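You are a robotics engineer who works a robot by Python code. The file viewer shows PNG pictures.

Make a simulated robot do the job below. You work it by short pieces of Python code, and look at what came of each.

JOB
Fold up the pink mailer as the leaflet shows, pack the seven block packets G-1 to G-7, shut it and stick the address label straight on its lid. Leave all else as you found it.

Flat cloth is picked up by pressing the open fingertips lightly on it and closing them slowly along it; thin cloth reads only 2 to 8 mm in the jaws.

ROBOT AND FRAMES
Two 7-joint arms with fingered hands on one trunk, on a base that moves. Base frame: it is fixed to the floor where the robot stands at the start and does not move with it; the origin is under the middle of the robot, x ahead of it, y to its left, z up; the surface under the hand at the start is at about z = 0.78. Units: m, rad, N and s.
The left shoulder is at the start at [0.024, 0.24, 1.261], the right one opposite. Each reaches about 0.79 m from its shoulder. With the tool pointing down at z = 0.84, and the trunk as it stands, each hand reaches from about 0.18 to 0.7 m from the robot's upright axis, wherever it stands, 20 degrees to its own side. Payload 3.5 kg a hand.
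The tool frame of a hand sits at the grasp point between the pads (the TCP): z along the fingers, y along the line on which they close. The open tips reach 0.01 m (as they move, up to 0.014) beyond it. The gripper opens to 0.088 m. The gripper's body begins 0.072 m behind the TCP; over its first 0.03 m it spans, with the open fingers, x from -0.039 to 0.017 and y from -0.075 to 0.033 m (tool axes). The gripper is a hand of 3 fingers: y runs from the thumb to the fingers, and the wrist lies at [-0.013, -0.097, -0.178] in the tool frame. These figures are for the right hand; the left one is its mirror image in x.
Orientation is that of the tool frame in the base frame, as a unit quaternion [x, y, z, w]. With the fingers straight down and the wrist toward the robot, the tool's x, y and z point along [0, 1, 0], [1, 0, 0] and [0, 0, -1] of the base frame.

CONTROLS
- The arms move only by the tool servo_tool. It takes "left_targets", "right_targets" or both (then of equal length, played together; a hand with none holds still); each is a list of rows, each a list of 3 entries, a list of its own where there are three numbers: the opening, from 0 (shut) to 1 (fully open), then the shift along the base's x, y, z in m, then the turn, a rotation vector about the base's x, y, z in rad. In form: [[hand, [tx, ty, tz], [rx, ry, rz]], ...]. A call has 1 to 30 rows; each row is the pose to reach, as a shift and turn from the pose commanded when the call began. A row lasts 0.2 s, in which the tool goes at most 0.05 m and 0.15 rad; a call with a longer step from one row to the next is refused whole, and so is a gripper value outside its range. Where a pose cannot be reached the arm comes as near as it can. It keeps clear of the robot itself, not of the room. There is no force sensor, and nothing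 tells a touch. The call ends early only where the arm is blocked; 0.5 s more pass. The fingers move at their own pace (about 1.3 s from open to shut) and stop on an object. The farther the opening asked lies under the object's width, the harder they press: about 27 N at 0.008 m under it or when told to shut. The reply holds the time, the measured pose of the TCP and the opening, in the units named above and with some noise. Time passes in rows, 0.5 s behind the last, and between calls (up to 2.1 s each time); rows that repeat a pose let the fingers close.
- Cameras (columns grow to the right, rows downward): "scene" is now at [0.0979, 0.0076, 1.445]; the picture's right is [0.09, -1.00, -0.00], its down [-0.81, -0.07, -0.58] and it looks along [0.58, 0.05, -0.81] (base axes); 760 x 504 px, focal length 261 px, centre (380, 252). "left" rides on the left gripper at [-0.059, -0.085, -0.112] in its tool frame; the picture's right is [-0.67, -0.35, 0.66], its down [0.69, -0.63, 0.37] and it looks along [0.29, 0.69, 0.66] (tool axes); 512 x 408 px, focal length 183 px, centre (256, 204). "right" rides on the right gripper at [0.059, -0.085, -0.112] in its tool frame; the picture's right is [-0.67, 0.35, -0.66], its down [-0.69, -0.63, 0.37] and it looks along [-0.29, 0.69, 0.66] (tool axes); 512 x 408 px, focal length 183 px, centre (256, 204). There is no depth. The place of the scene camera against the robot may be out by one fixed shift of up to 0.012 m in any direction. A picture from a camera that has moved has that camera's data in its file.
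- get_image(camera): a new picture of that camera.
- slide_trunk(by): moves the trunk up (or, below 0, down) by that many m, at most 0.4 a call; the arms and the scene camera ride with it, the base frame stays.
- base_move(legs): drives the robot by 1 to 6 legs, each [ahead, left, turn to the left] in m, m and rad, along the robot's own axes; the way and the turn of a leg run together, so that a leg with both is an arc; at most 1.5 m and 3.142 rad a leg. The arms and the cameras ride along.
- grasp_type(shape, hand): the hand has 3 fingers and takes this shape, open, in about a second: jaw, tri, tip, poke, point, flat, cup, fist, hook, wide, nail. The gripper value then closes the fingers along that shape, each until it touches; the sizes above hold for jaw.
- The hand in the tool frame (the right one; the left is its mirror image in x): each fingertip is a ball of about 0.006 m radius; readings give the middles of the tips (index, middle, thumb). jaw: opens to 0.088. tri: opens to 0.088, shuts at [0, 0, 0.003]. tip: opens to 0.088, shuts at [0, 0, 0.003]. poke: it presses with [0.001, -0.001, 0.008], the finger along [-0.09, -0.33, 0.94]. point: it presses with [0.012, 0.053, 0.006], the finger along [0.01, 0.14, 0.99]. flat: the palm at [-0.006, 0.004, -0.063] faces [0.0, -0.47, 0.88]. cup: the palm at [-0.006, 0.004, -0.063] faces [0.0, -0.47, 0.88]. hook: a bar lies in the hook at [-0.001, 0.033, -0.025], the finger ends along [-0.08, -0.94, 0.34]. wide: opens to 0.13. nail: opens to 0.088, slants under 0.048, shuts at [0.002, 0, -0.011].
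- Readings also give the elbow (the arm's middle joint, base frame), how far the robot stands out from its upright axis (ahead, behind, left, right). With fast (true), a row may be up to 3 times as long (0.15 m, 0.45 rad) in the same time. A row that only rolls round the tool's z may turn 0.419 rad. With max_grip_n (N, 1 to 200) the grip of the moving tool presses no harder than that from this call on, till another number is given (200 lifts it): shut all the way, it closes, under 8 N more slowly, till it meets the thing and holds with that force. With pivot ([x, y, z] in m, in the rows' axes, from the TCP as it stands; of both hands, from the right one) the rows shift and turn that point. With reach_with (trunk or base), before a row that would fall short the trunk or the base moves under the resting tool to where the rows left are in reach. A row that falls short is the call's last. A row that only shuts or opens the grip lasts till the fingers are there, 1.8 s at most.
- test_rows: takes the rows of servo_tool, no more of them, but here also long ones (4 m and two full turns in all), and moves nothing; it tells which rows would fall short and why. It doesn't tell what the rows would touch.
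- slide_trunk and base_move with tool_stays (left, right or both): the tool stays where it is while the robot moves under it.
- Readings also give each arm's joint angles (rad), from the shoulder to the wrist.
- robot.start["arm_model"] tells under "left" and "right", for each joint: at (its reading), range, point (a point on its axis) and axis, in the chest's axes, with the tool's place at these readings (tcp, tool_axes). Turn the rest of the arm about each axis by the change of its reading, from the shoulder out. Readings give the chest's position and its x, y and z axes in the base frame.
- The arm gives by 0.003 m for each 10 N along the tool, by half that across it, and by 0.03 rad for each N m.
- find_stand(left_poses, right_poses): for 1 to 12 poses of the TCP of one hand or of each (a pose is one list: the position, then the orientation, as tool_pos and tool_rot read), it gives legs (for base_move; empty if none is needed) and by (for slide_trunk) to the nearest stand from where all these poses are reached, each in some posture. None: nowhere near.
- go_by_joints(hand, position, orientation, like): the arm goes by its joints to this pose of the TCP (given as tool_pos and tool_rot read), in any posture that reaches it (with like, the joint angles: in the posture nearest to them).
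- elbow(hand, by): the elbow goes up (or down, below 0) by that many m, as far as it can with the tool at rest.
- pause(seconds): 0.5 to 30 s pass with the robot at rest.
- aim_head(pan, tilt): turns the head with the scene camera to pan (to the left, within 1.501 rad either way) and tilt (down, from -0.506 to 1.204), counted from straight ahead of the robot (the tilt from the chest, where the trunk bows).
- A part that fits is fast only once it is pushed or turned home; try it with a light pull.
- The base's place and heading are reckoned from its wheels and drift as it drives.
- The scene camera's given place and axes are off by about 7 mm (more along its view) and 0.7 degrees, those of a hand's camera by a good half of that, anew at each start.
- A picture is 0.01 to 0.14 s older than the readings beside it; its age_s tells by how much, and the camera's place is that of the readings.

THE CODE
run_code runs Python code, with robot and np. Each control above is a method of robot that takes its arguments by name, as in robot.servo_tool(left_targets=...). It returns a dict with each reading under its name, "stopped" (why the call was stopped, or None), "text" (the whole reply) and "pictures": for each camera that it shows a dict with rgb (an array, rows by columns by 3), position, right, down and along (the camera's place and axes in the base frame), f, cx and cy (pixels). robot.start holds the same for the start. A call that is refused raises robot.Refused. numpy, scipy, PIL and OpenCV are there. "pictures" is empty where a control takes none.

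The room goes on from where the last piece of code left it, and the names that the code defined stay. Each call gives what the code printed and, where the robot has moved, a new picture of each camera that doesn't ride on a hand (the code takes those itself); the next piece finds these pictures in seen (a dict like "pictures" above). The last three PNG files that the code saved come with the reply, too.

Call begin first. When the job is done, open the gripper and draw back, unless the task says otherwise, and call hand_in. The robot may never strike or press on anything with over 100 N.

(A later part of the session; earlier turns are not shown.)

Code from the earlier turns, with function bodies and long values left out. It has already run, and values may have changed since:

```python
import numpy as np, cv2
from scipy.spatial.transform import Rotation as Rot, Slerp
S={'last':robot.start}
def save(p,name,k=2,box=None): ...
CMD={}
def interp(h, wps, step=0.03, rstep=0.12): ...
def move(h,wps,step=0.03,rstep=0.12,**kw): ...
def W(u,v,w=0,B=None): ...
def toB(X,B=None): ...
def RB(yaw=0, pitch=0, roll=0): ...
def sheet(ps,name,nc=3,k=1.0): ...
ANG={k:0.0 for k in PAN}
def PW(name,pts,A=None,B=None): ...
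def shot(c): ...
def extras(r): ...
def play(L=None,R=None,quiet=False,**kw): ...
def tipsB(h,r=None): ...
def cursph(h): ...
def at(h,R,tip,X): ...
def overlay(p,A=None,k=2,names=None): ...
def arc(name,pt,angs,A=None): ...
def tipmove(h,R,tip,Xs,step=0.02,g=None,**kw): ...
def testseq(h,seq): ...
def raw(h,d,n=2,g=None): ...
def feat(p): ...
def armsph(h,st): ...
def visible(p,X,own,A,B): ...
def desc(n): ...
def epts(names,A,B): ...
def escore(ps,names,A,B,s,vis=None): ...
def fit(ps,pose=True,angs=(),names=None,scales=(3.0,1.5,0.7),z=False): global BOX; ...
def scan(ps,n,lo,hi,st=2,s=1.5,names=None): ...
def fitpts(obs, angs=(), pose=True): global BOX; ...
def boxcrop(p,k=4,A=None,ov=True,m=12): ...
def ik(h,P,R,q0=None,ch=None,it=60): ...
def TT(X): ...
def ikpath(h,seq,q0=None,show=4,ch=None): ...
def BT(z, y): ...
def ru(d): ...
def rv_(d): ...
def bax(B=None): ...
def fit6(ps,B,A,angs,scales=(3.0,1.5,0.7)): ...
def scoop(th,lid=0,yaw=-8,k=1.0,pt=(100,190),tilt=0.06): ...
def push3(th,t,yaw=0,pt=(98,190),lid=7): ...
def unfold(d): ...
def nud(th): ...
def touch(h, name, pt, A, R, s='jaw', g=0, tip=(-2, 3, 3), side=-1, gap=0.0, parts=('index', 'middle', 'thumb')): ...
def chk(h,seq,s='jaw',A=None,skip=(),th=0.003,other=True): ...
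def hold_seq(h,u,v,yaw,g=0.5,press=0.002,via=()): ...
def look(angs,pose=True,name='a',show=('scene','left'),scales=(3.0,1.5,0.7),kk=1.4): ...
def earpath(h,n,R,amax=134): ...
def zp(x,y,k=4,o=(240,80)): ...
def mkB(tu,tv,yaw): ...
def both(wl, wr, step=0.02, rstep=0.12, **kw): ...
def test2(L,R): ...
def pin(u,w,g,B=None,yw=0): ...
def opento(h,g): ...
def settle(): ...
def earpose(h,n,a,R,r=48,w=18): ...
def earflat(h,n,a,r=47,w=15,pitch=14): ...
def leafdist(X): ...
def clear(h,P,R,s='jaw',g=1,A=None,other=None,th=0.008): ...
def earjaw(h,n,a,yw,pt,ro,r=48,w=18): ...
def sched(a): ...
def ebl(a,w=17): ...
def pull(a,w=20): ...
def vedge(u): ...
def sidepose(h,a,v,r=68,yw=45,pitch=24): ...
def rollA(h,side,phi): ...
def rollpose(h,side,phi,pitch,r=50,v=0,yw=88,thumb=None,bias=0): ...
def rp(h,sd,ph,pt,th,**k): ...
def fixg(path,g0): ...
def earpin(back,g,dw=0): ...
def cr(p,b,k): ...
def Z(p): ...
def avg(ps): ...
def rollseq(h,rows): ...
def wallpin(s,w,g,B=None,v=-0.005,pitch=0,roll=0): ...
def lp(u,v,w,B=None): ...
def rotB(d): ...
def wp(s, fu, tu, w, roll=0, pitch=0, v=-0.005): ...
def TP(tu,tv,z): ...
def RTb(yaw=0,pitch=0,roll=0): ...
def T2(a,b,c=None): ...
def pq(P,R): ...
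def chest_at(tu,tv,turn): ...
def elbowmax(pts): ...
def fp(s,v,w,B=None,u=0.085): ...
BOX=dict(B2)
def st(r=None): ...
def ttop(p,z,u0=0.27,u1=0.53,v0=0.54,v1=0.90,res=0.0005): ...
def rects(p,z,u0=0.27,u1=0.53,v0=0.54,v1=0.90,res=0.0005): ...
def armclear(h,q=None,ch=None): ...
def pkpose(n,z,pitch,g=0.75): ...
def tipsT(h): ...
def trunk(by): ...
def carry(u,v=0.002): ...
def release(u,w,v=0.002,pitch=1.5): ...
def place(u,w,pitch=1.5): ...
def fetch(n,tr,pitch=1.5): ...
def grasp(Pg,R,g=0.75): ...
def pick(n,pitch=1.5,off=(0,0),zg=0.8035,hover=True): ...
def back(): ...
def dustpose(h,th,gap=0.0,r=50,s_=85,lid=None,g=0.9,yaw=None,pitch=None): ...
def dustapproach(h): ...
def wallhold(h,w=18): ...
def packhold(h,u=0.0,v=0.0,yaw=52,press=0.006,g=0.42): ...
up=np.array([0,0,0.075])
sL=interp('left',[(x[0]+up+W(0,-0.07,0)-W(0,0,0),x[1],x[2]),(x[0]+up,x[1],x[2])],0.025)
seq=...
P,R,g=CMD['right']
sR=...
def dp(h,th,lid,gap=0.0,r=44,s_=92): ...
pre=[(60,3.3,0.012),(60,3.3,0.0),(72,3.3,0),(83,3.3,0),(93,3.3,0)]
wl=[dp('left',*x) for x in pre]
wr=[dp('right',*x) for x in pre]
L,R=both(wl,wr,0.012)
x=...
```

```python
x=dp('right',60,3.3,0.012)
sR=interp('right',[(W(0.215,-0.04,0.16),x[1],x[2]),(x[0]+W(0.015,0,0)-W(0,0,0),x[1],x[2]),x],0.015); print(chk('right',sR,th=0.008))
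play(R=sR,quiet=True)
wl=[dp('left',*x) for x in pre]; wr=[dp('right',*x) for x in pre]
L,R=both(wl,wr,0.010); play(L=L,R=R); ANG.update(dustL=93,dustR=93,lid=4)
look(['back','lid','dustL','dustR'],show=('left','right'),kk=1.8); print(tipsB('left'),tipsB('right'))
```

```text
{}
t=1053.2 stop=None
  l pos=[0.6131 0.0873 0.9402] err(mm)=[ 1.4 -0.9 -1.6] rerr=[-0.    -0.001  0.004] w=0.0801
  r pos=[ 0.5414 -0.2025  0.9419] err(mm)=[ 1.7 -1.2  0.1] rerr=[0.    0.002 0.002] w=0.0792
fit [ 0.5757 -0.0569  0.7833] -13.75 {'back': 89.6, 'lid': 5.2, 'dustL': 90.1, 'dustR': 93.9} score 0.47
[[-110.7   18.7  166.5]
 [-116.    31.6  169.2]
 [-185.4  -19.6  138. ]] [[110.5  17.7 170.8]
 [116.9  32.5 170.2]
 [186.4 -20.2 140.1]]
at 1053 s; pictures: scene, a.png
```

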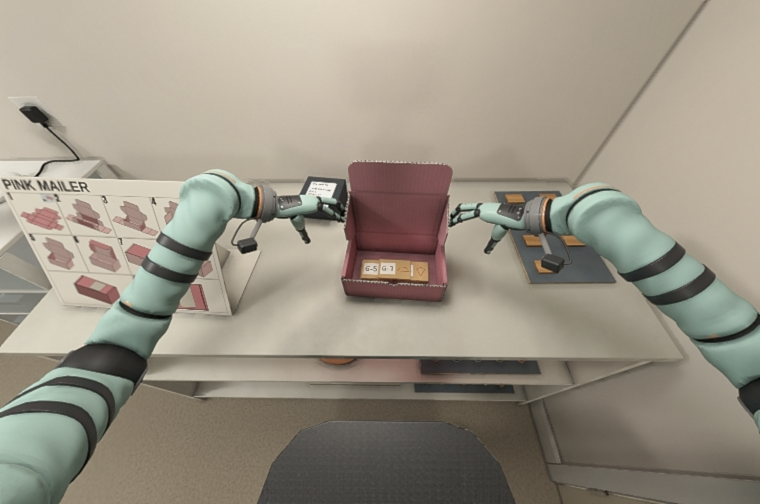

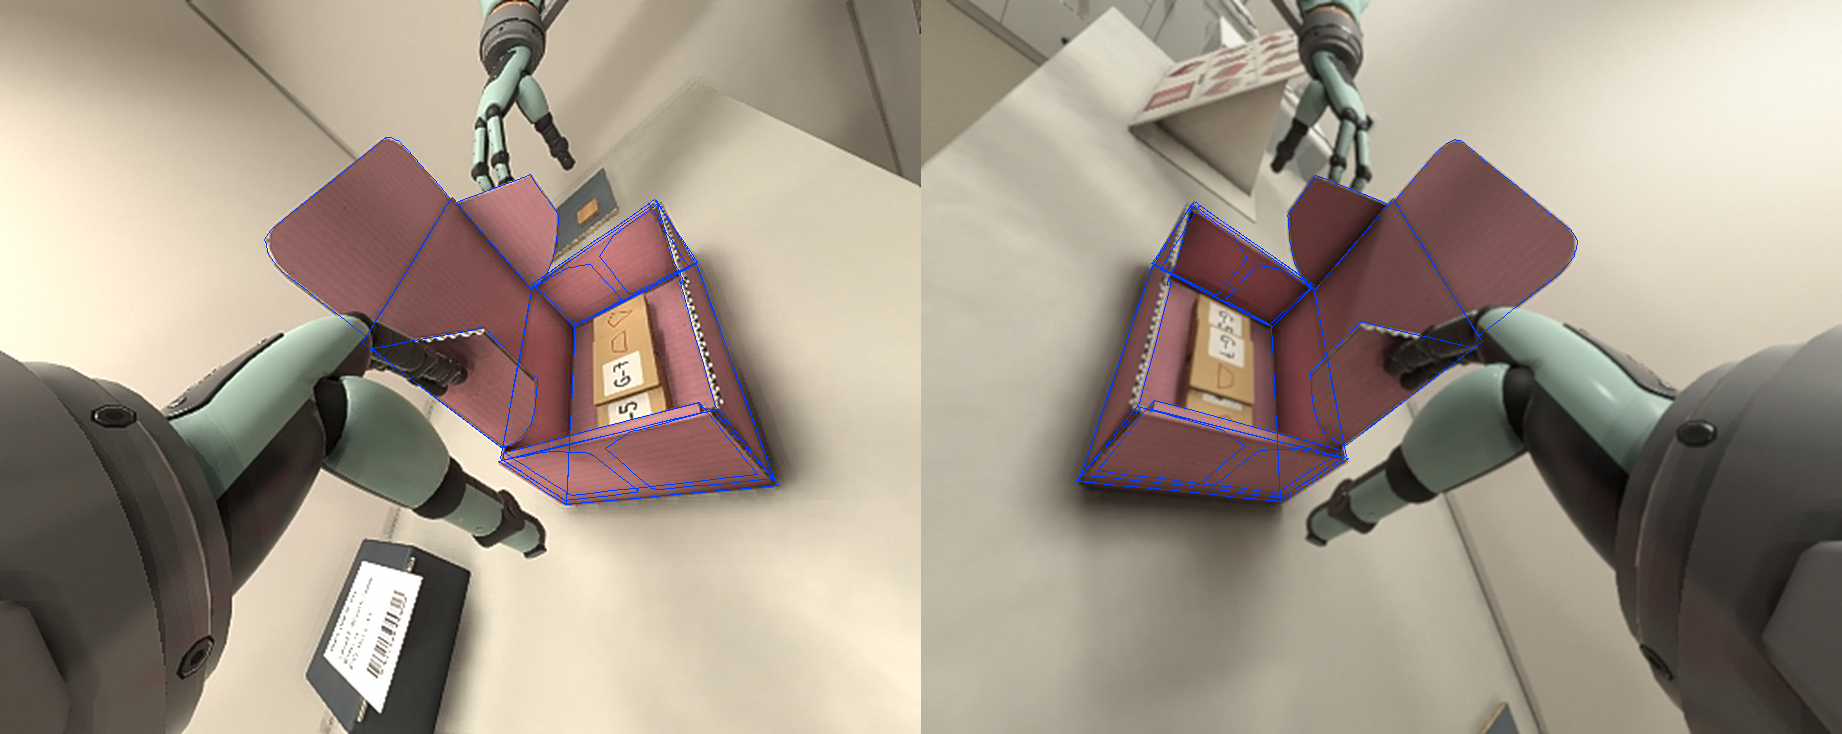

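```python
ANG.update(back=90)
wl=[dp('left',95,a) for a in (5,10,15,20,26)]; wr=[dp('right',93.5,a) for a in (5,10,15,20,26)]
L,R=both(wl,wr,0.008); play(L=L,R=R,quiet=True); ANG.update(dustL=93,dustR=93,lid=20)
def look2(angs,seeds,name='a',show=('left','right'),kk=1.8):
    global BOX
    ps={c:shot(c) for c in ('scene','left','right')}; S['ps']=ps; best=None; B0=dict(BOX); A0=dict(ANG)
    import io,contextlib
    for sd in seeds:
        BOX=dict(B0); ANG.update(A0); sd=dict(sd)
        if 'dv' in sd: BOX=dict(c=W(0,sd.pop('dv'),0,B0),yaw=B0['yaw'])
        ANG.update(sd); f=io.StringIO()
        with contextlib.redirect_stdout(f): fit(list(ps.values()),pose=True,angs=angs)
        sc_=float(f.getvalue().split('score')[-1])
        if best is None or sc_>best[0]: best=(sc_,dict(BOX),dict(ANG),f.getvalue())
    BOX=best[1]; ANG.update(best[2]); print(best[3].strip())
    if name: sheet([np.array(overlay(ps[c],k=kk)) for c in show],name,len(show))
look2(['back','lid','dustL','dustR'],[dict(lid=24),dict(lid=18,dv=-0.005),dict(lid=14,dv=-0.015),dict(lid=12)]); print(tipsB('left'),tipsB('right'))
```

```text
fit [ 0.5676 -0.0547  0.7833] -13.01 {'back': 89.2, 'lid': 6.5, 'dustL': 92.9, 'dustR': 94.2} score 0.45
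[[-107.6   -7.9  142.4]
 [-115.2    4.6  142.9]
 [-185.4  -45.5  111.9]] [[110.6  -7.2 145.2]
 [118.    6.  144.6]
 [186.9 -47.4 114.4]]
at 1056 s; pictures: scene, a.png
```

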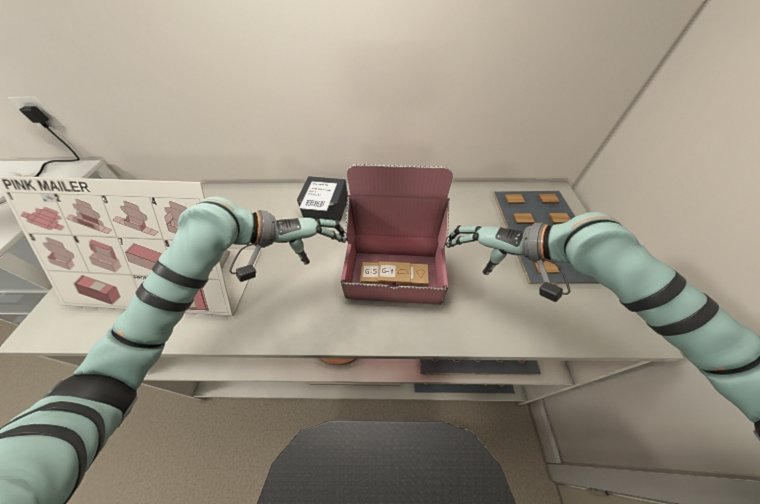

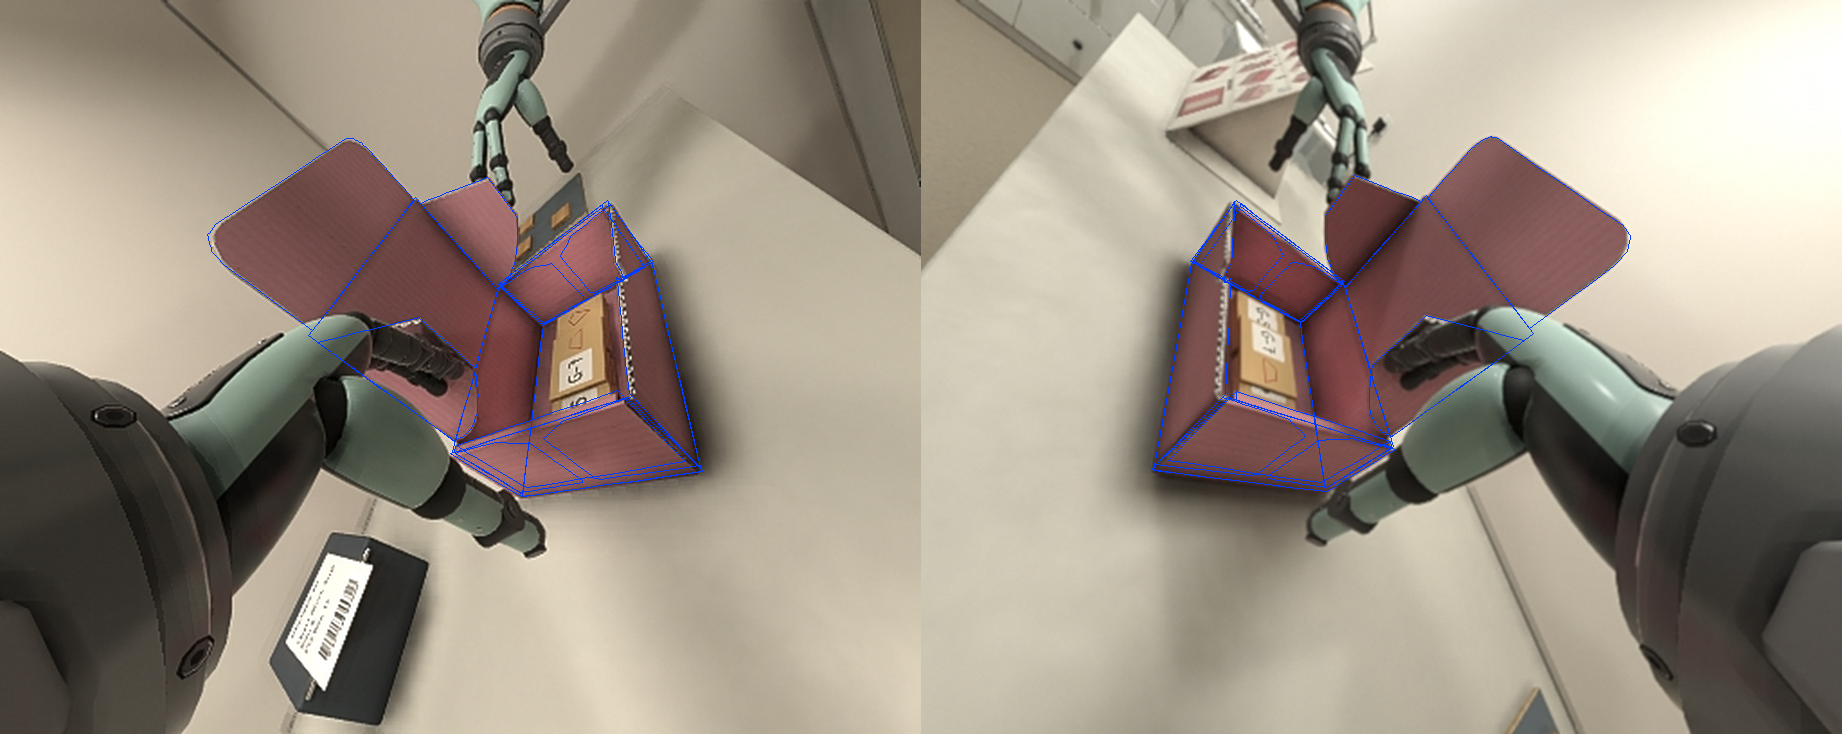

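```python
def outward(h,d,dv=0,dw=0):
    s=1 if h=='right' else -1; P,R,g=CMD[h]; return P+W(s*d,dv,dw)-W(0,0,0),R,g
L,R=both([outward('left',0.02,0.012),outward('left',0.05,0.028)],[outward('right',0.02,0.012),outward('right',0.05,0.028)],0.01); play(L=L,R=R,quiet=True)
ANG.update(dustL=61,dustR=61,lid=4)
look(['back','lid','dustL','dustR'],name=None)
def flappin(th,lid,g,r=45,s_=86,dw=0,du=0):
    A=dict(ANG,dustR=th,lid=lid); al=lid+ANG['back']-90
    R=RB(88,0,-al); return PW('dustR',(103.5+r,151.7+s_,-0.9),A)[0]-R.apply([0,0,dw])+W(du,0,0)-W(0,0,0),R,g
l0=ANG['lid']
x=flappin(90,l0,0.65,du=0.012,dw=0.05)
sR=interp('right',[outward('right',0.0,0,0.075),(x[0]+[0,0,0.01],x[1],x[2]),flappin(90,l0,0.65,du=0.012)],0.02)
print(testseq('right',sR),chk('right',sR,th=0.008)); ikpath('right',sR[-1:]+[flappin(90,a,0) for a in (20,48)],show=3)
for a in (l0,25,48):
    x=flappin(91,a,0.02); print(a,toB(x[0]),{k:v for k,v in clear('right',*x[:2],'jaw',0.05,dict(ANG,lid=a,dustR=91,dustL=91),None,0.012).items() if not k.startswith('dustR')})
```

```text
fit [ 0.5681 -0.0545  0.7833] -13.31 {'back': 90.0, 'lid': 3.0, 'dustL': 66.1, 'dustR': 67.1} score 0.468
test right : every row is in reach
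True {}
   0 [ 1.01  0.87 -0.68  1.64  2.02 -1.51 -0.27] err 0.0 elbow [0.351 0.363 1.071] wrist [0.168 0.577 1.127]
   1 [ 0.83  0.9  -0.65  1.95  1.59 -1.3  -0.24] err 0.0 elbow [0.37  0.329 1.04 ] wrist [0.15  0.504 1.102]
   2 [ 0.44  0.81 -0.62  2.2   0.78 -1.02 -0.37] err 0.0 elbow [0.374 0.245 0.965] wrist [0.142 0.407 1.018]
   max err mm 0.0
2.970496059527045 [0.1036 0.0203 0.1656] {}
25 [ 0.1036 -0.0074  0.1409] {}
48 [ 0.1036 -0.0243  0.1061] {}
at 1058 s; pictures: scene
```

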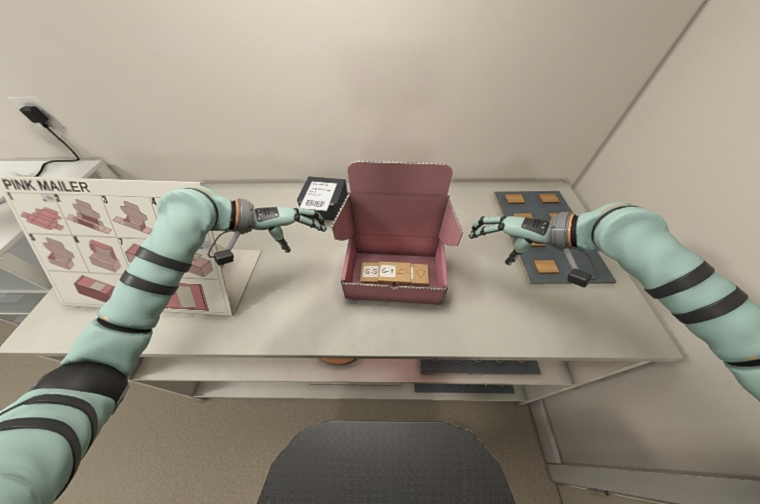

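```python
play(R=sR,quiet=True)
def dp(h,th,lid,gap=0.0,r=42,s_=90): return dustpose(h,th,r=r,s_=s_,lid=lid,pitch=20,yaw=60,gap=gap)
sL=interp('left',[dp('left',66,l0,0.012),dp('left',66,l0,0.002)],0.012); print(chk('left',sL)); play(L=sL,quiet=True)
look(['back','lid','dustL','dustR'],name=None); l0=ANG['lid']
wl=[dp('left',th,l0) for th in (68,78,87,93)]
wr=[flappin(90,l0,0.55,du=0.006),flappin(90,l0,0.38,du=0.002),flappin(90,l0,0.22,du=0.0),flappin(91,l0,0.12)]
L=[];R=[]
for a,b in zip(wl,wr): L+=[a,a]; R+=[b,b]
play(L=L,R=R,quiet=True,max_grip_n=20); print(tipsB('right'))
r=move('right',[flappin(91,l0,0.0)+(4,)],max_grip_n=20); print(tipsB('right'))
ANG.update(dustL=93,dustR=91)
look(['back','lid','dustL','dustR'],show=('left','right'),kk=1.8);
```

```text
{'dustL:index_tip': (2, 3)}
fit [ 0.5673 -0.0547  0.7833] -13.56 {'back': 90.1, 'lid': 2.6, 'dustL': 66.9, 'dustR': 67.9} score 0.441
[[ 97.3  17.7 166. ]
 [ 97.2  30.3 166.3]
 [107.9  20.  168.4]]
t=1065.5 stop=None
  l pos=[0.602  0.0922 0.9387] err(mm)=[ 0.5  1.6 -1.7] rerr=[0.002 0.001 0.004] w=0.0788
  r pos=[ 0.5636 -0.1609  0.9507] err(mm)=[ 0.6 -0.6  1.6] rerr=[ 0.001 -0.008  0.005] w=0.0073
[[ 97.7  15.1 165.8]
 [ 97.4  31.5 166.4]
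 [107.3  19.3 167.3]]
fit [ 0.5662 -0.0554  0.7833] -12.25 {'back': 89.8, 'lid': 3.5, 'dustL': 90.9, 'dustR': 91.3} score 0.452
at 1066 s; pictures: scene, a.png
```

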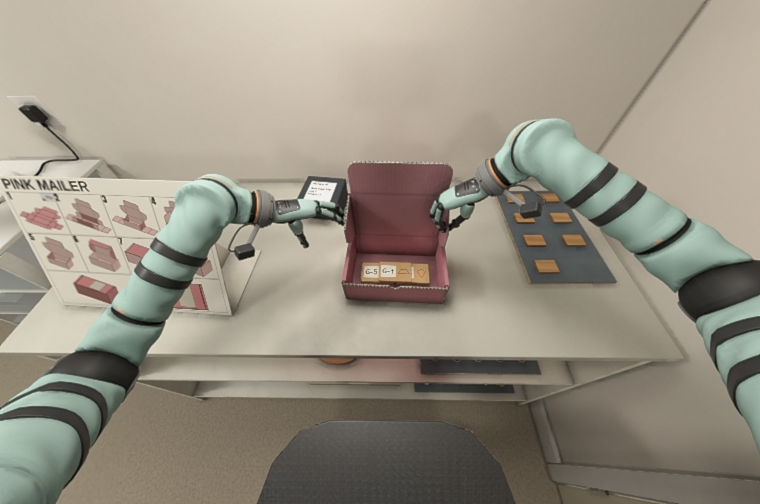

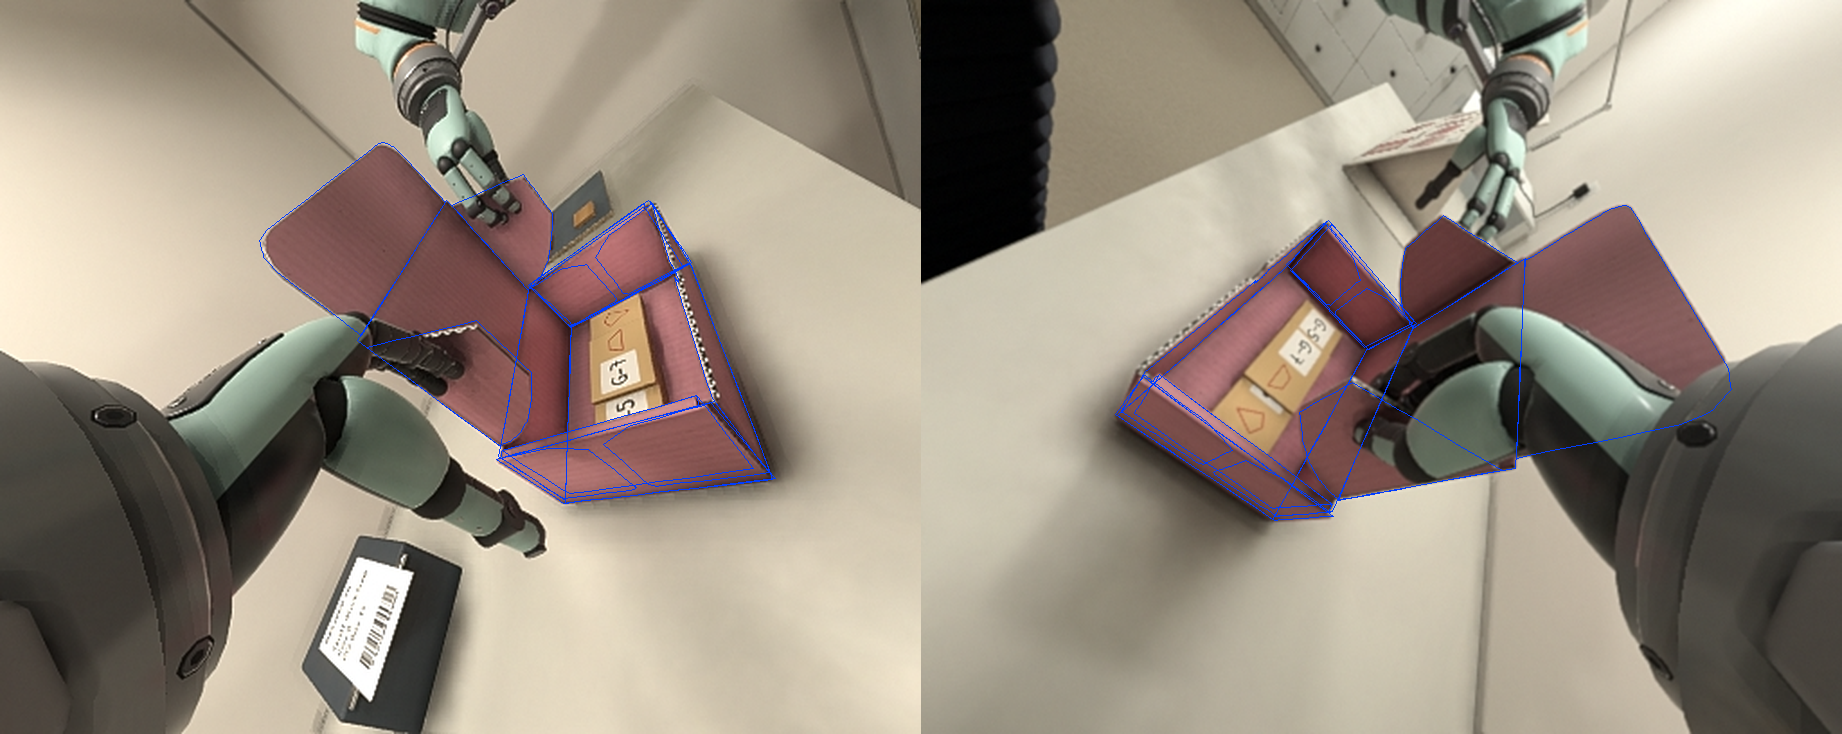

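```python
def hingerot(x,d):
    H=PW('lid',(0,151.7,-0.9))[0]; Q=Rot.from_rotvec(np.array(bax()[0])*np.radians(d))
    return H+Q.apply(x[0]-H),Q*x[1],x[2]
x0=tuple(CMD['right']); l0=ANG['lid']
print(toB(hingerot(x0,20)[0]),toB(flappin(91,l0+20,0)[0]))
R=[hingerot(x0,d) for d in (0,2,5,8,11,14,17)]; L=[dp('left',95,l0+d) for d in (0,2,5,8,11,14,17)]
r=play(L=L,R=R,max_grip_n=20)
look2(['back','lid','dustL','dustR'],[dict(lid=20),dict(lid=14,dv=-0.005),dict(lid=8,dv=-0.015)]); print(tipsB('left'),tipsB('right'))
```

```text
[ 0.1032 -0.0064  0.143 ] [ 0.1036 -0.0052  0.1433]
t=1067.4 stop=None
  l pos=[0.5737 0.0949 0.9219] err(mm)=[ 0.6  0.7 -0.3] rerr=[-0.001  0.001 -0.   ] w=0.0799
  r pos=[ 0.5413 -0.1549  0.9321] err(mm)=[0.  0.6 1.8] rerr=[ 0.002  0.002 -0.003] w=0.006
fit [ 0.5672 -0.056   0.7833] -12.12 {'back': 90.2, 'lid': 19.4, 'dustL': 94.7, 'dustR': 92.4} score 0.472
[[-107.9   -7.4  150.6]
 [-115.9    4.2  150.9]
 [-185.4  -46.9  119.7]] [[ 95.6  -9.9 145.5]
 [ 95.2   4.8 150.5]
 [105.   -5.7 147.7]]
at 1067 s; pictures: scene, a.png
```

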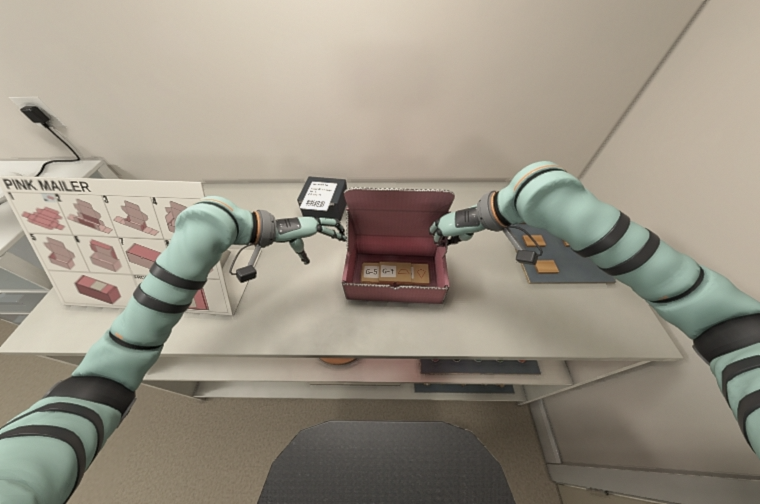

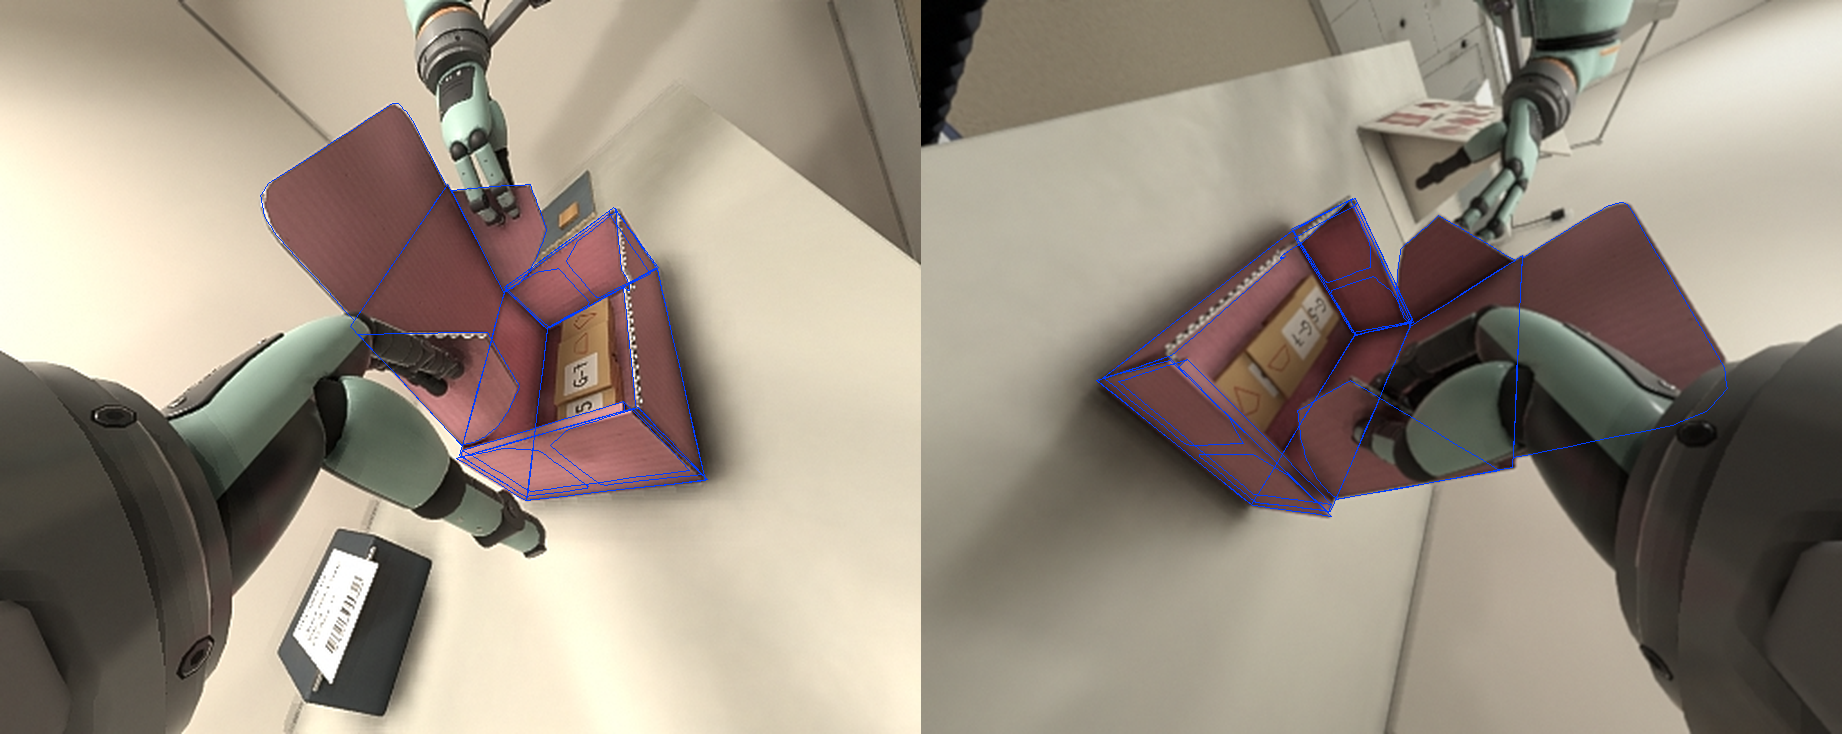

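```python
x0=tuple(CMD['right']); l0=ANG['lid']; ds=(3,6,10,14,18,22,25,28)
R=[hingerot(x0,d) for d in ds]; L=[dp('left',94,l0+d) for d in ds]
print(test2(L,R)); r=play(L=L,R=R,max_grip_n=20); st()
look2(['back','lid','dustL','dustR'],[dict(lid=47),dict(lid=42,dv=-0.005)]); print(tipsB('left'),tipsB('right'))
```

```text
test2: every row is in reach
True
t=1069.5 stop=None
  l pos=[0.5496 0.1002 0.8811] err(mm)=[-0.5  0.5 -0.6] rerr=[-0.001  0.001 -0.002] w=0.0802
  r pos=[ 0.5202 -0.1506  0.8891] err(mm)=[0.1 0.4 1.5] rerr=[0.005 0.002 0.005] w=0.0061
   elbows [-0.462  0.217  0.931] [0.371 0.228 0.957] out [0.496, 0.241, 0.476, 0.508] chest [-0.061  0.077  1.169] qR [ 0.39  0.78 -0.56  2.19  0.84 -0.98 -0.47]
fit [ 0.5685 -0.0553  0.7833] -11.45 {'back': 90.7, 'lid': 48.7, 'dustL': 91.0, 'dustR': 94.3} score 0.465
[[-108.2  -32.4  110. ]
 [-115.3  -20.4  110.1]
 [-185.4  -70.6   78.9]] [[ 96.3 -31.6 100.4]
 [ 96.1 -21.  111.7]
 [105.3 -30.9 103.7]]
at 1069 s; pictures: scene, a.png
```

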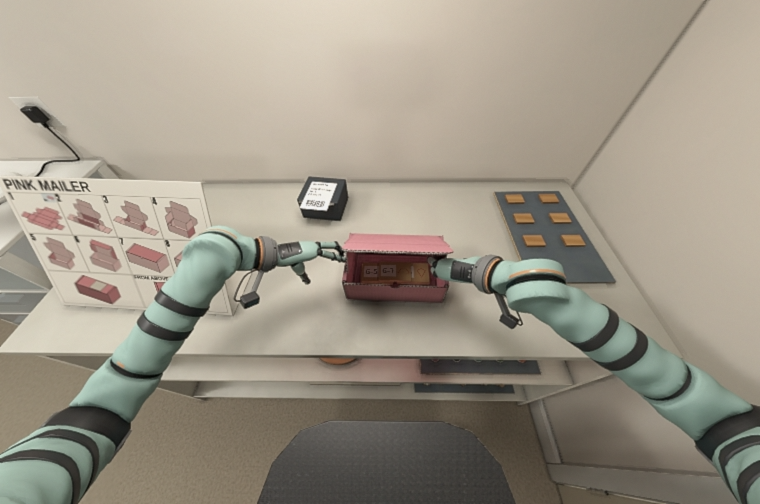

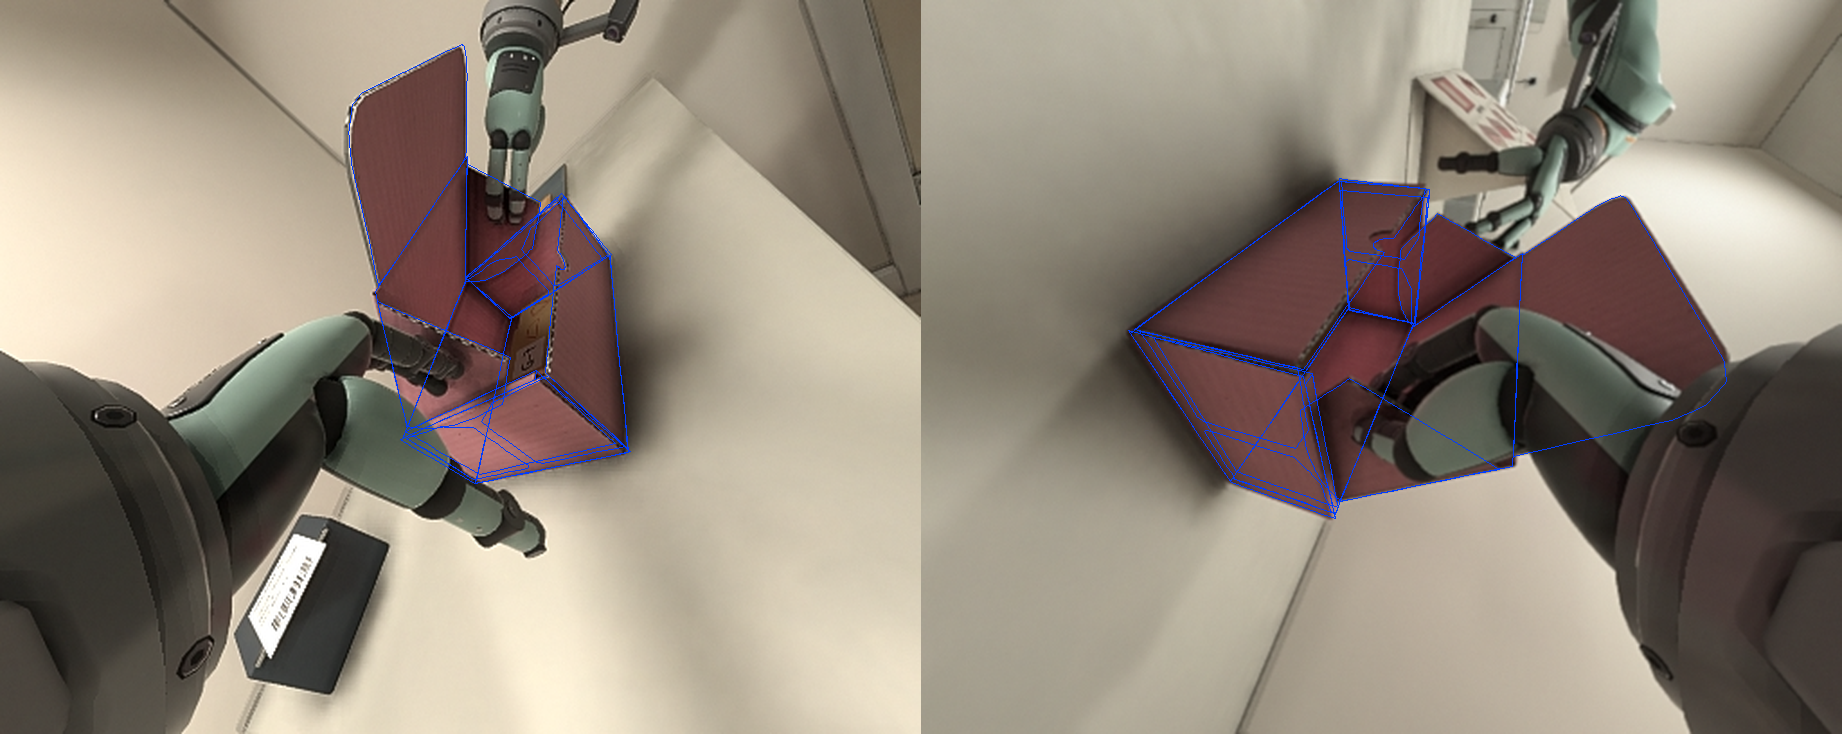

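```python
ANG.update(dustL=88.5)
def lidpress(h,lid,u,s_=112,gap=0.0,yaw=None,g=0.2,roll=0,pitch=0):
    s=1 if h=='right' else -1; A=dict(ANG,lid=lid); R=RB(s*80 if yaw is None else yaw,pitch,roll)
    return touch(h,'lid',(u,151.7+s_),A,R,'jaw',g,tip=(0,0,3),gap=gap),R,g
l0=ANG['lid']
x=lidpress('left',l0,-25,gap=0.002,roll=-12); print(toB(x[0]),np.array(bax())@x[1].apply([0,0,1]),clear('left',*x[:2],'jaw',x[2],ANG,cursph('right'),0.012))
x=lidpress('left',l0,-25,gap=0.002,roll=0); print(toB(x[0]),clear('left',*x[:2],'jaw',x[2],ANG,cursph('right'),0.012))
sL=interp('left',[outward('left',0.02),(W(-0.165,-0.01,0.2),RB(-70,8),0.3),(x[0]+[0,0,0.045],x[1],x[2]),x],0.02)
print(testseq('left',sL),chk('left',sL[1:],th=0.006)); ikpath('left',sL,show=3)
```

```text
[-0.0251 -0.0087  0.1659] [ 0.0361 -0.2048 -0.9781] {'lid:index_tip': 2, 'lid:middle_tip': 9, 'lid:thumb_tip': 2}
[-0.025  -0.0089  0.1665] {'lid:index_tip': 2, 'lid:middle_tip': 11, 'lid:thumb_tip': 3}
test left : every row is in reach
True {'lid:index_tip': (2, 16), 'lid:thumb_tip': (3, 16)}
   0 [ 0.35  0.65 -0.22  1.94  1.63 -1.28 -0.26] err 0.0 elbow [-0.472  0.215  0.935] wrist [-0.355  0.464  1.016]
   8 [ 0.9   0.75 -0.45  1.78  1.91 -1.62  0.05] err 0.0 elbow [-0.461  0.345  1.035] wrist [-0.289  0.543  1.153]
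   17 [ 1.06  0.49 -0.66  1.6   1.77 -1.64  0.07] err 0.0 elbow [-0.378  0.387  1.033] wrist [-0.168  0.559  1.128]
   max err mm 0.0
at 1069 s; pictures: scene
```

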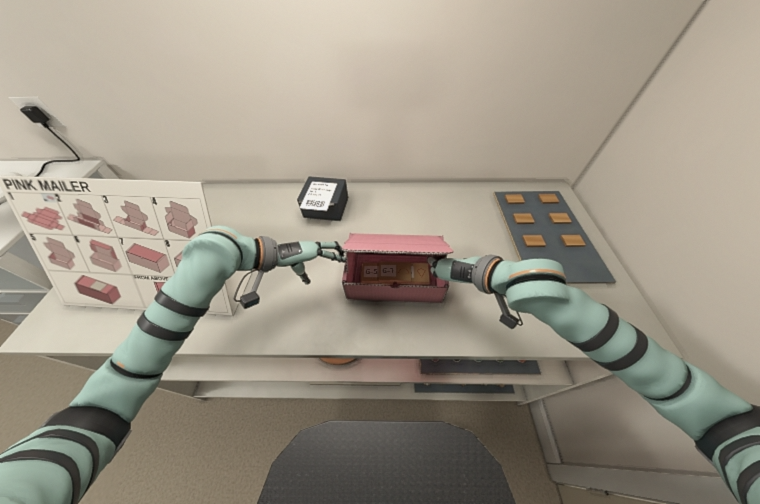

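```python
play(L=sL,quiet=True)
opento('right',0.24); print(tipsB('right'))
P,R,g=CMD['right']; zd=R.apply([0,0,1]); U=np.array(bax()[0])
sR=interp('right',[(P-zd*0.05+U*0.002,R,g),(P-zd*0.06+U*0.07,R,g),(W(0.19,-0.10,0.14),RB(50,10),0.5)],0.015)
print(chk('right',sR,th=0.006)); play(R=sR,quiet=True)
look2(['back','lid','dustL','dustR'],[dict(lid=48,dustR=88),dict(lid=45,dustR=88)]); print(tipsB('left'))
```

```text
[[ 86.2 -27.2  99.7]
 [ 88.4 -19.3 109.4]
 [120.9 -28.  102.6]]
{}
fit [ 0.571  -0.056   0.7833] -11.45 {'back': 89.9, 'lid': 49.7, 'dustL': 89.0, 'dustR': 88.3} score 0.478
[[-10.3 -12.2 161.4]
 [-11.8   0.8 161. ]
 [-40.4 -12.5 161.6]]
at 1080 s; pictures: scene, a.png
```

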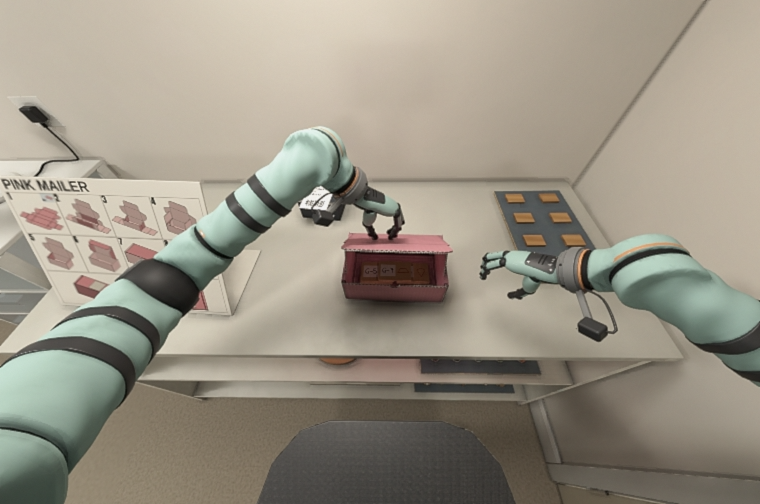

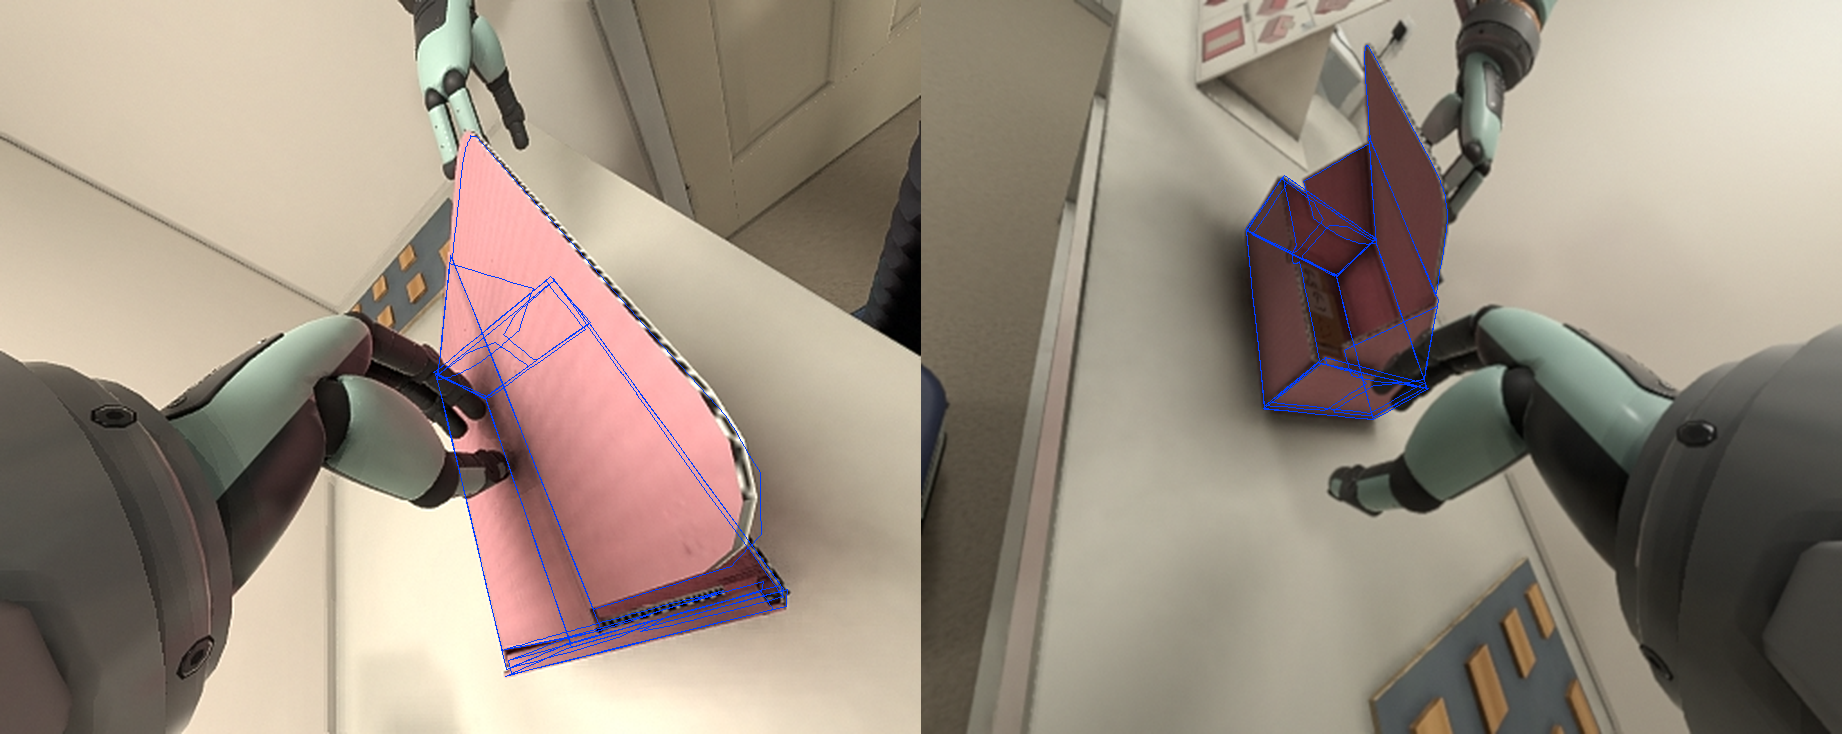

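```python
import inspect
print(ANG); print(BOX)
st()
ps=[shot(c) for c in ('scene','left','right')]
save(ps[0],'a',2); save(ps[1],'b',2); save(ps[2],'c',2)
```

```text
{'base': 0.0, 'front': np.float64(88.43356719594038), 'back': np.float64(89.93345583636095), 'lid': np.float64(49.665257180713255), 'tuck': 0.0, 'eFR': 90, 'eBR': 90, 'sideR': 90, 'spR': 90, 'inR': 90, 'dustR': np.float64(88.28043022702607), 'eFL': 90, 'eBL': 90, 'sideL': 90, 'spL': 90, 'inL': 90, 'dustL': np.float64(88.97288602192863)}
{'c': array([ 0.571 , -0.056 ,  0.7833]), 'yaw': np.float64(-11.446725674248492)}
   elbows [-0.38   0.387  1.034] [0.445 0.186 1.034] out [0.546, 0.241, 0.386, 0.585] chest [-0.06   0.079  1.168] qR [ 0.24  1.14 -0.23  2.33  1.46 -1.12  0.32]
at 1080 s; pictures: a.png, b.png, c.png
```

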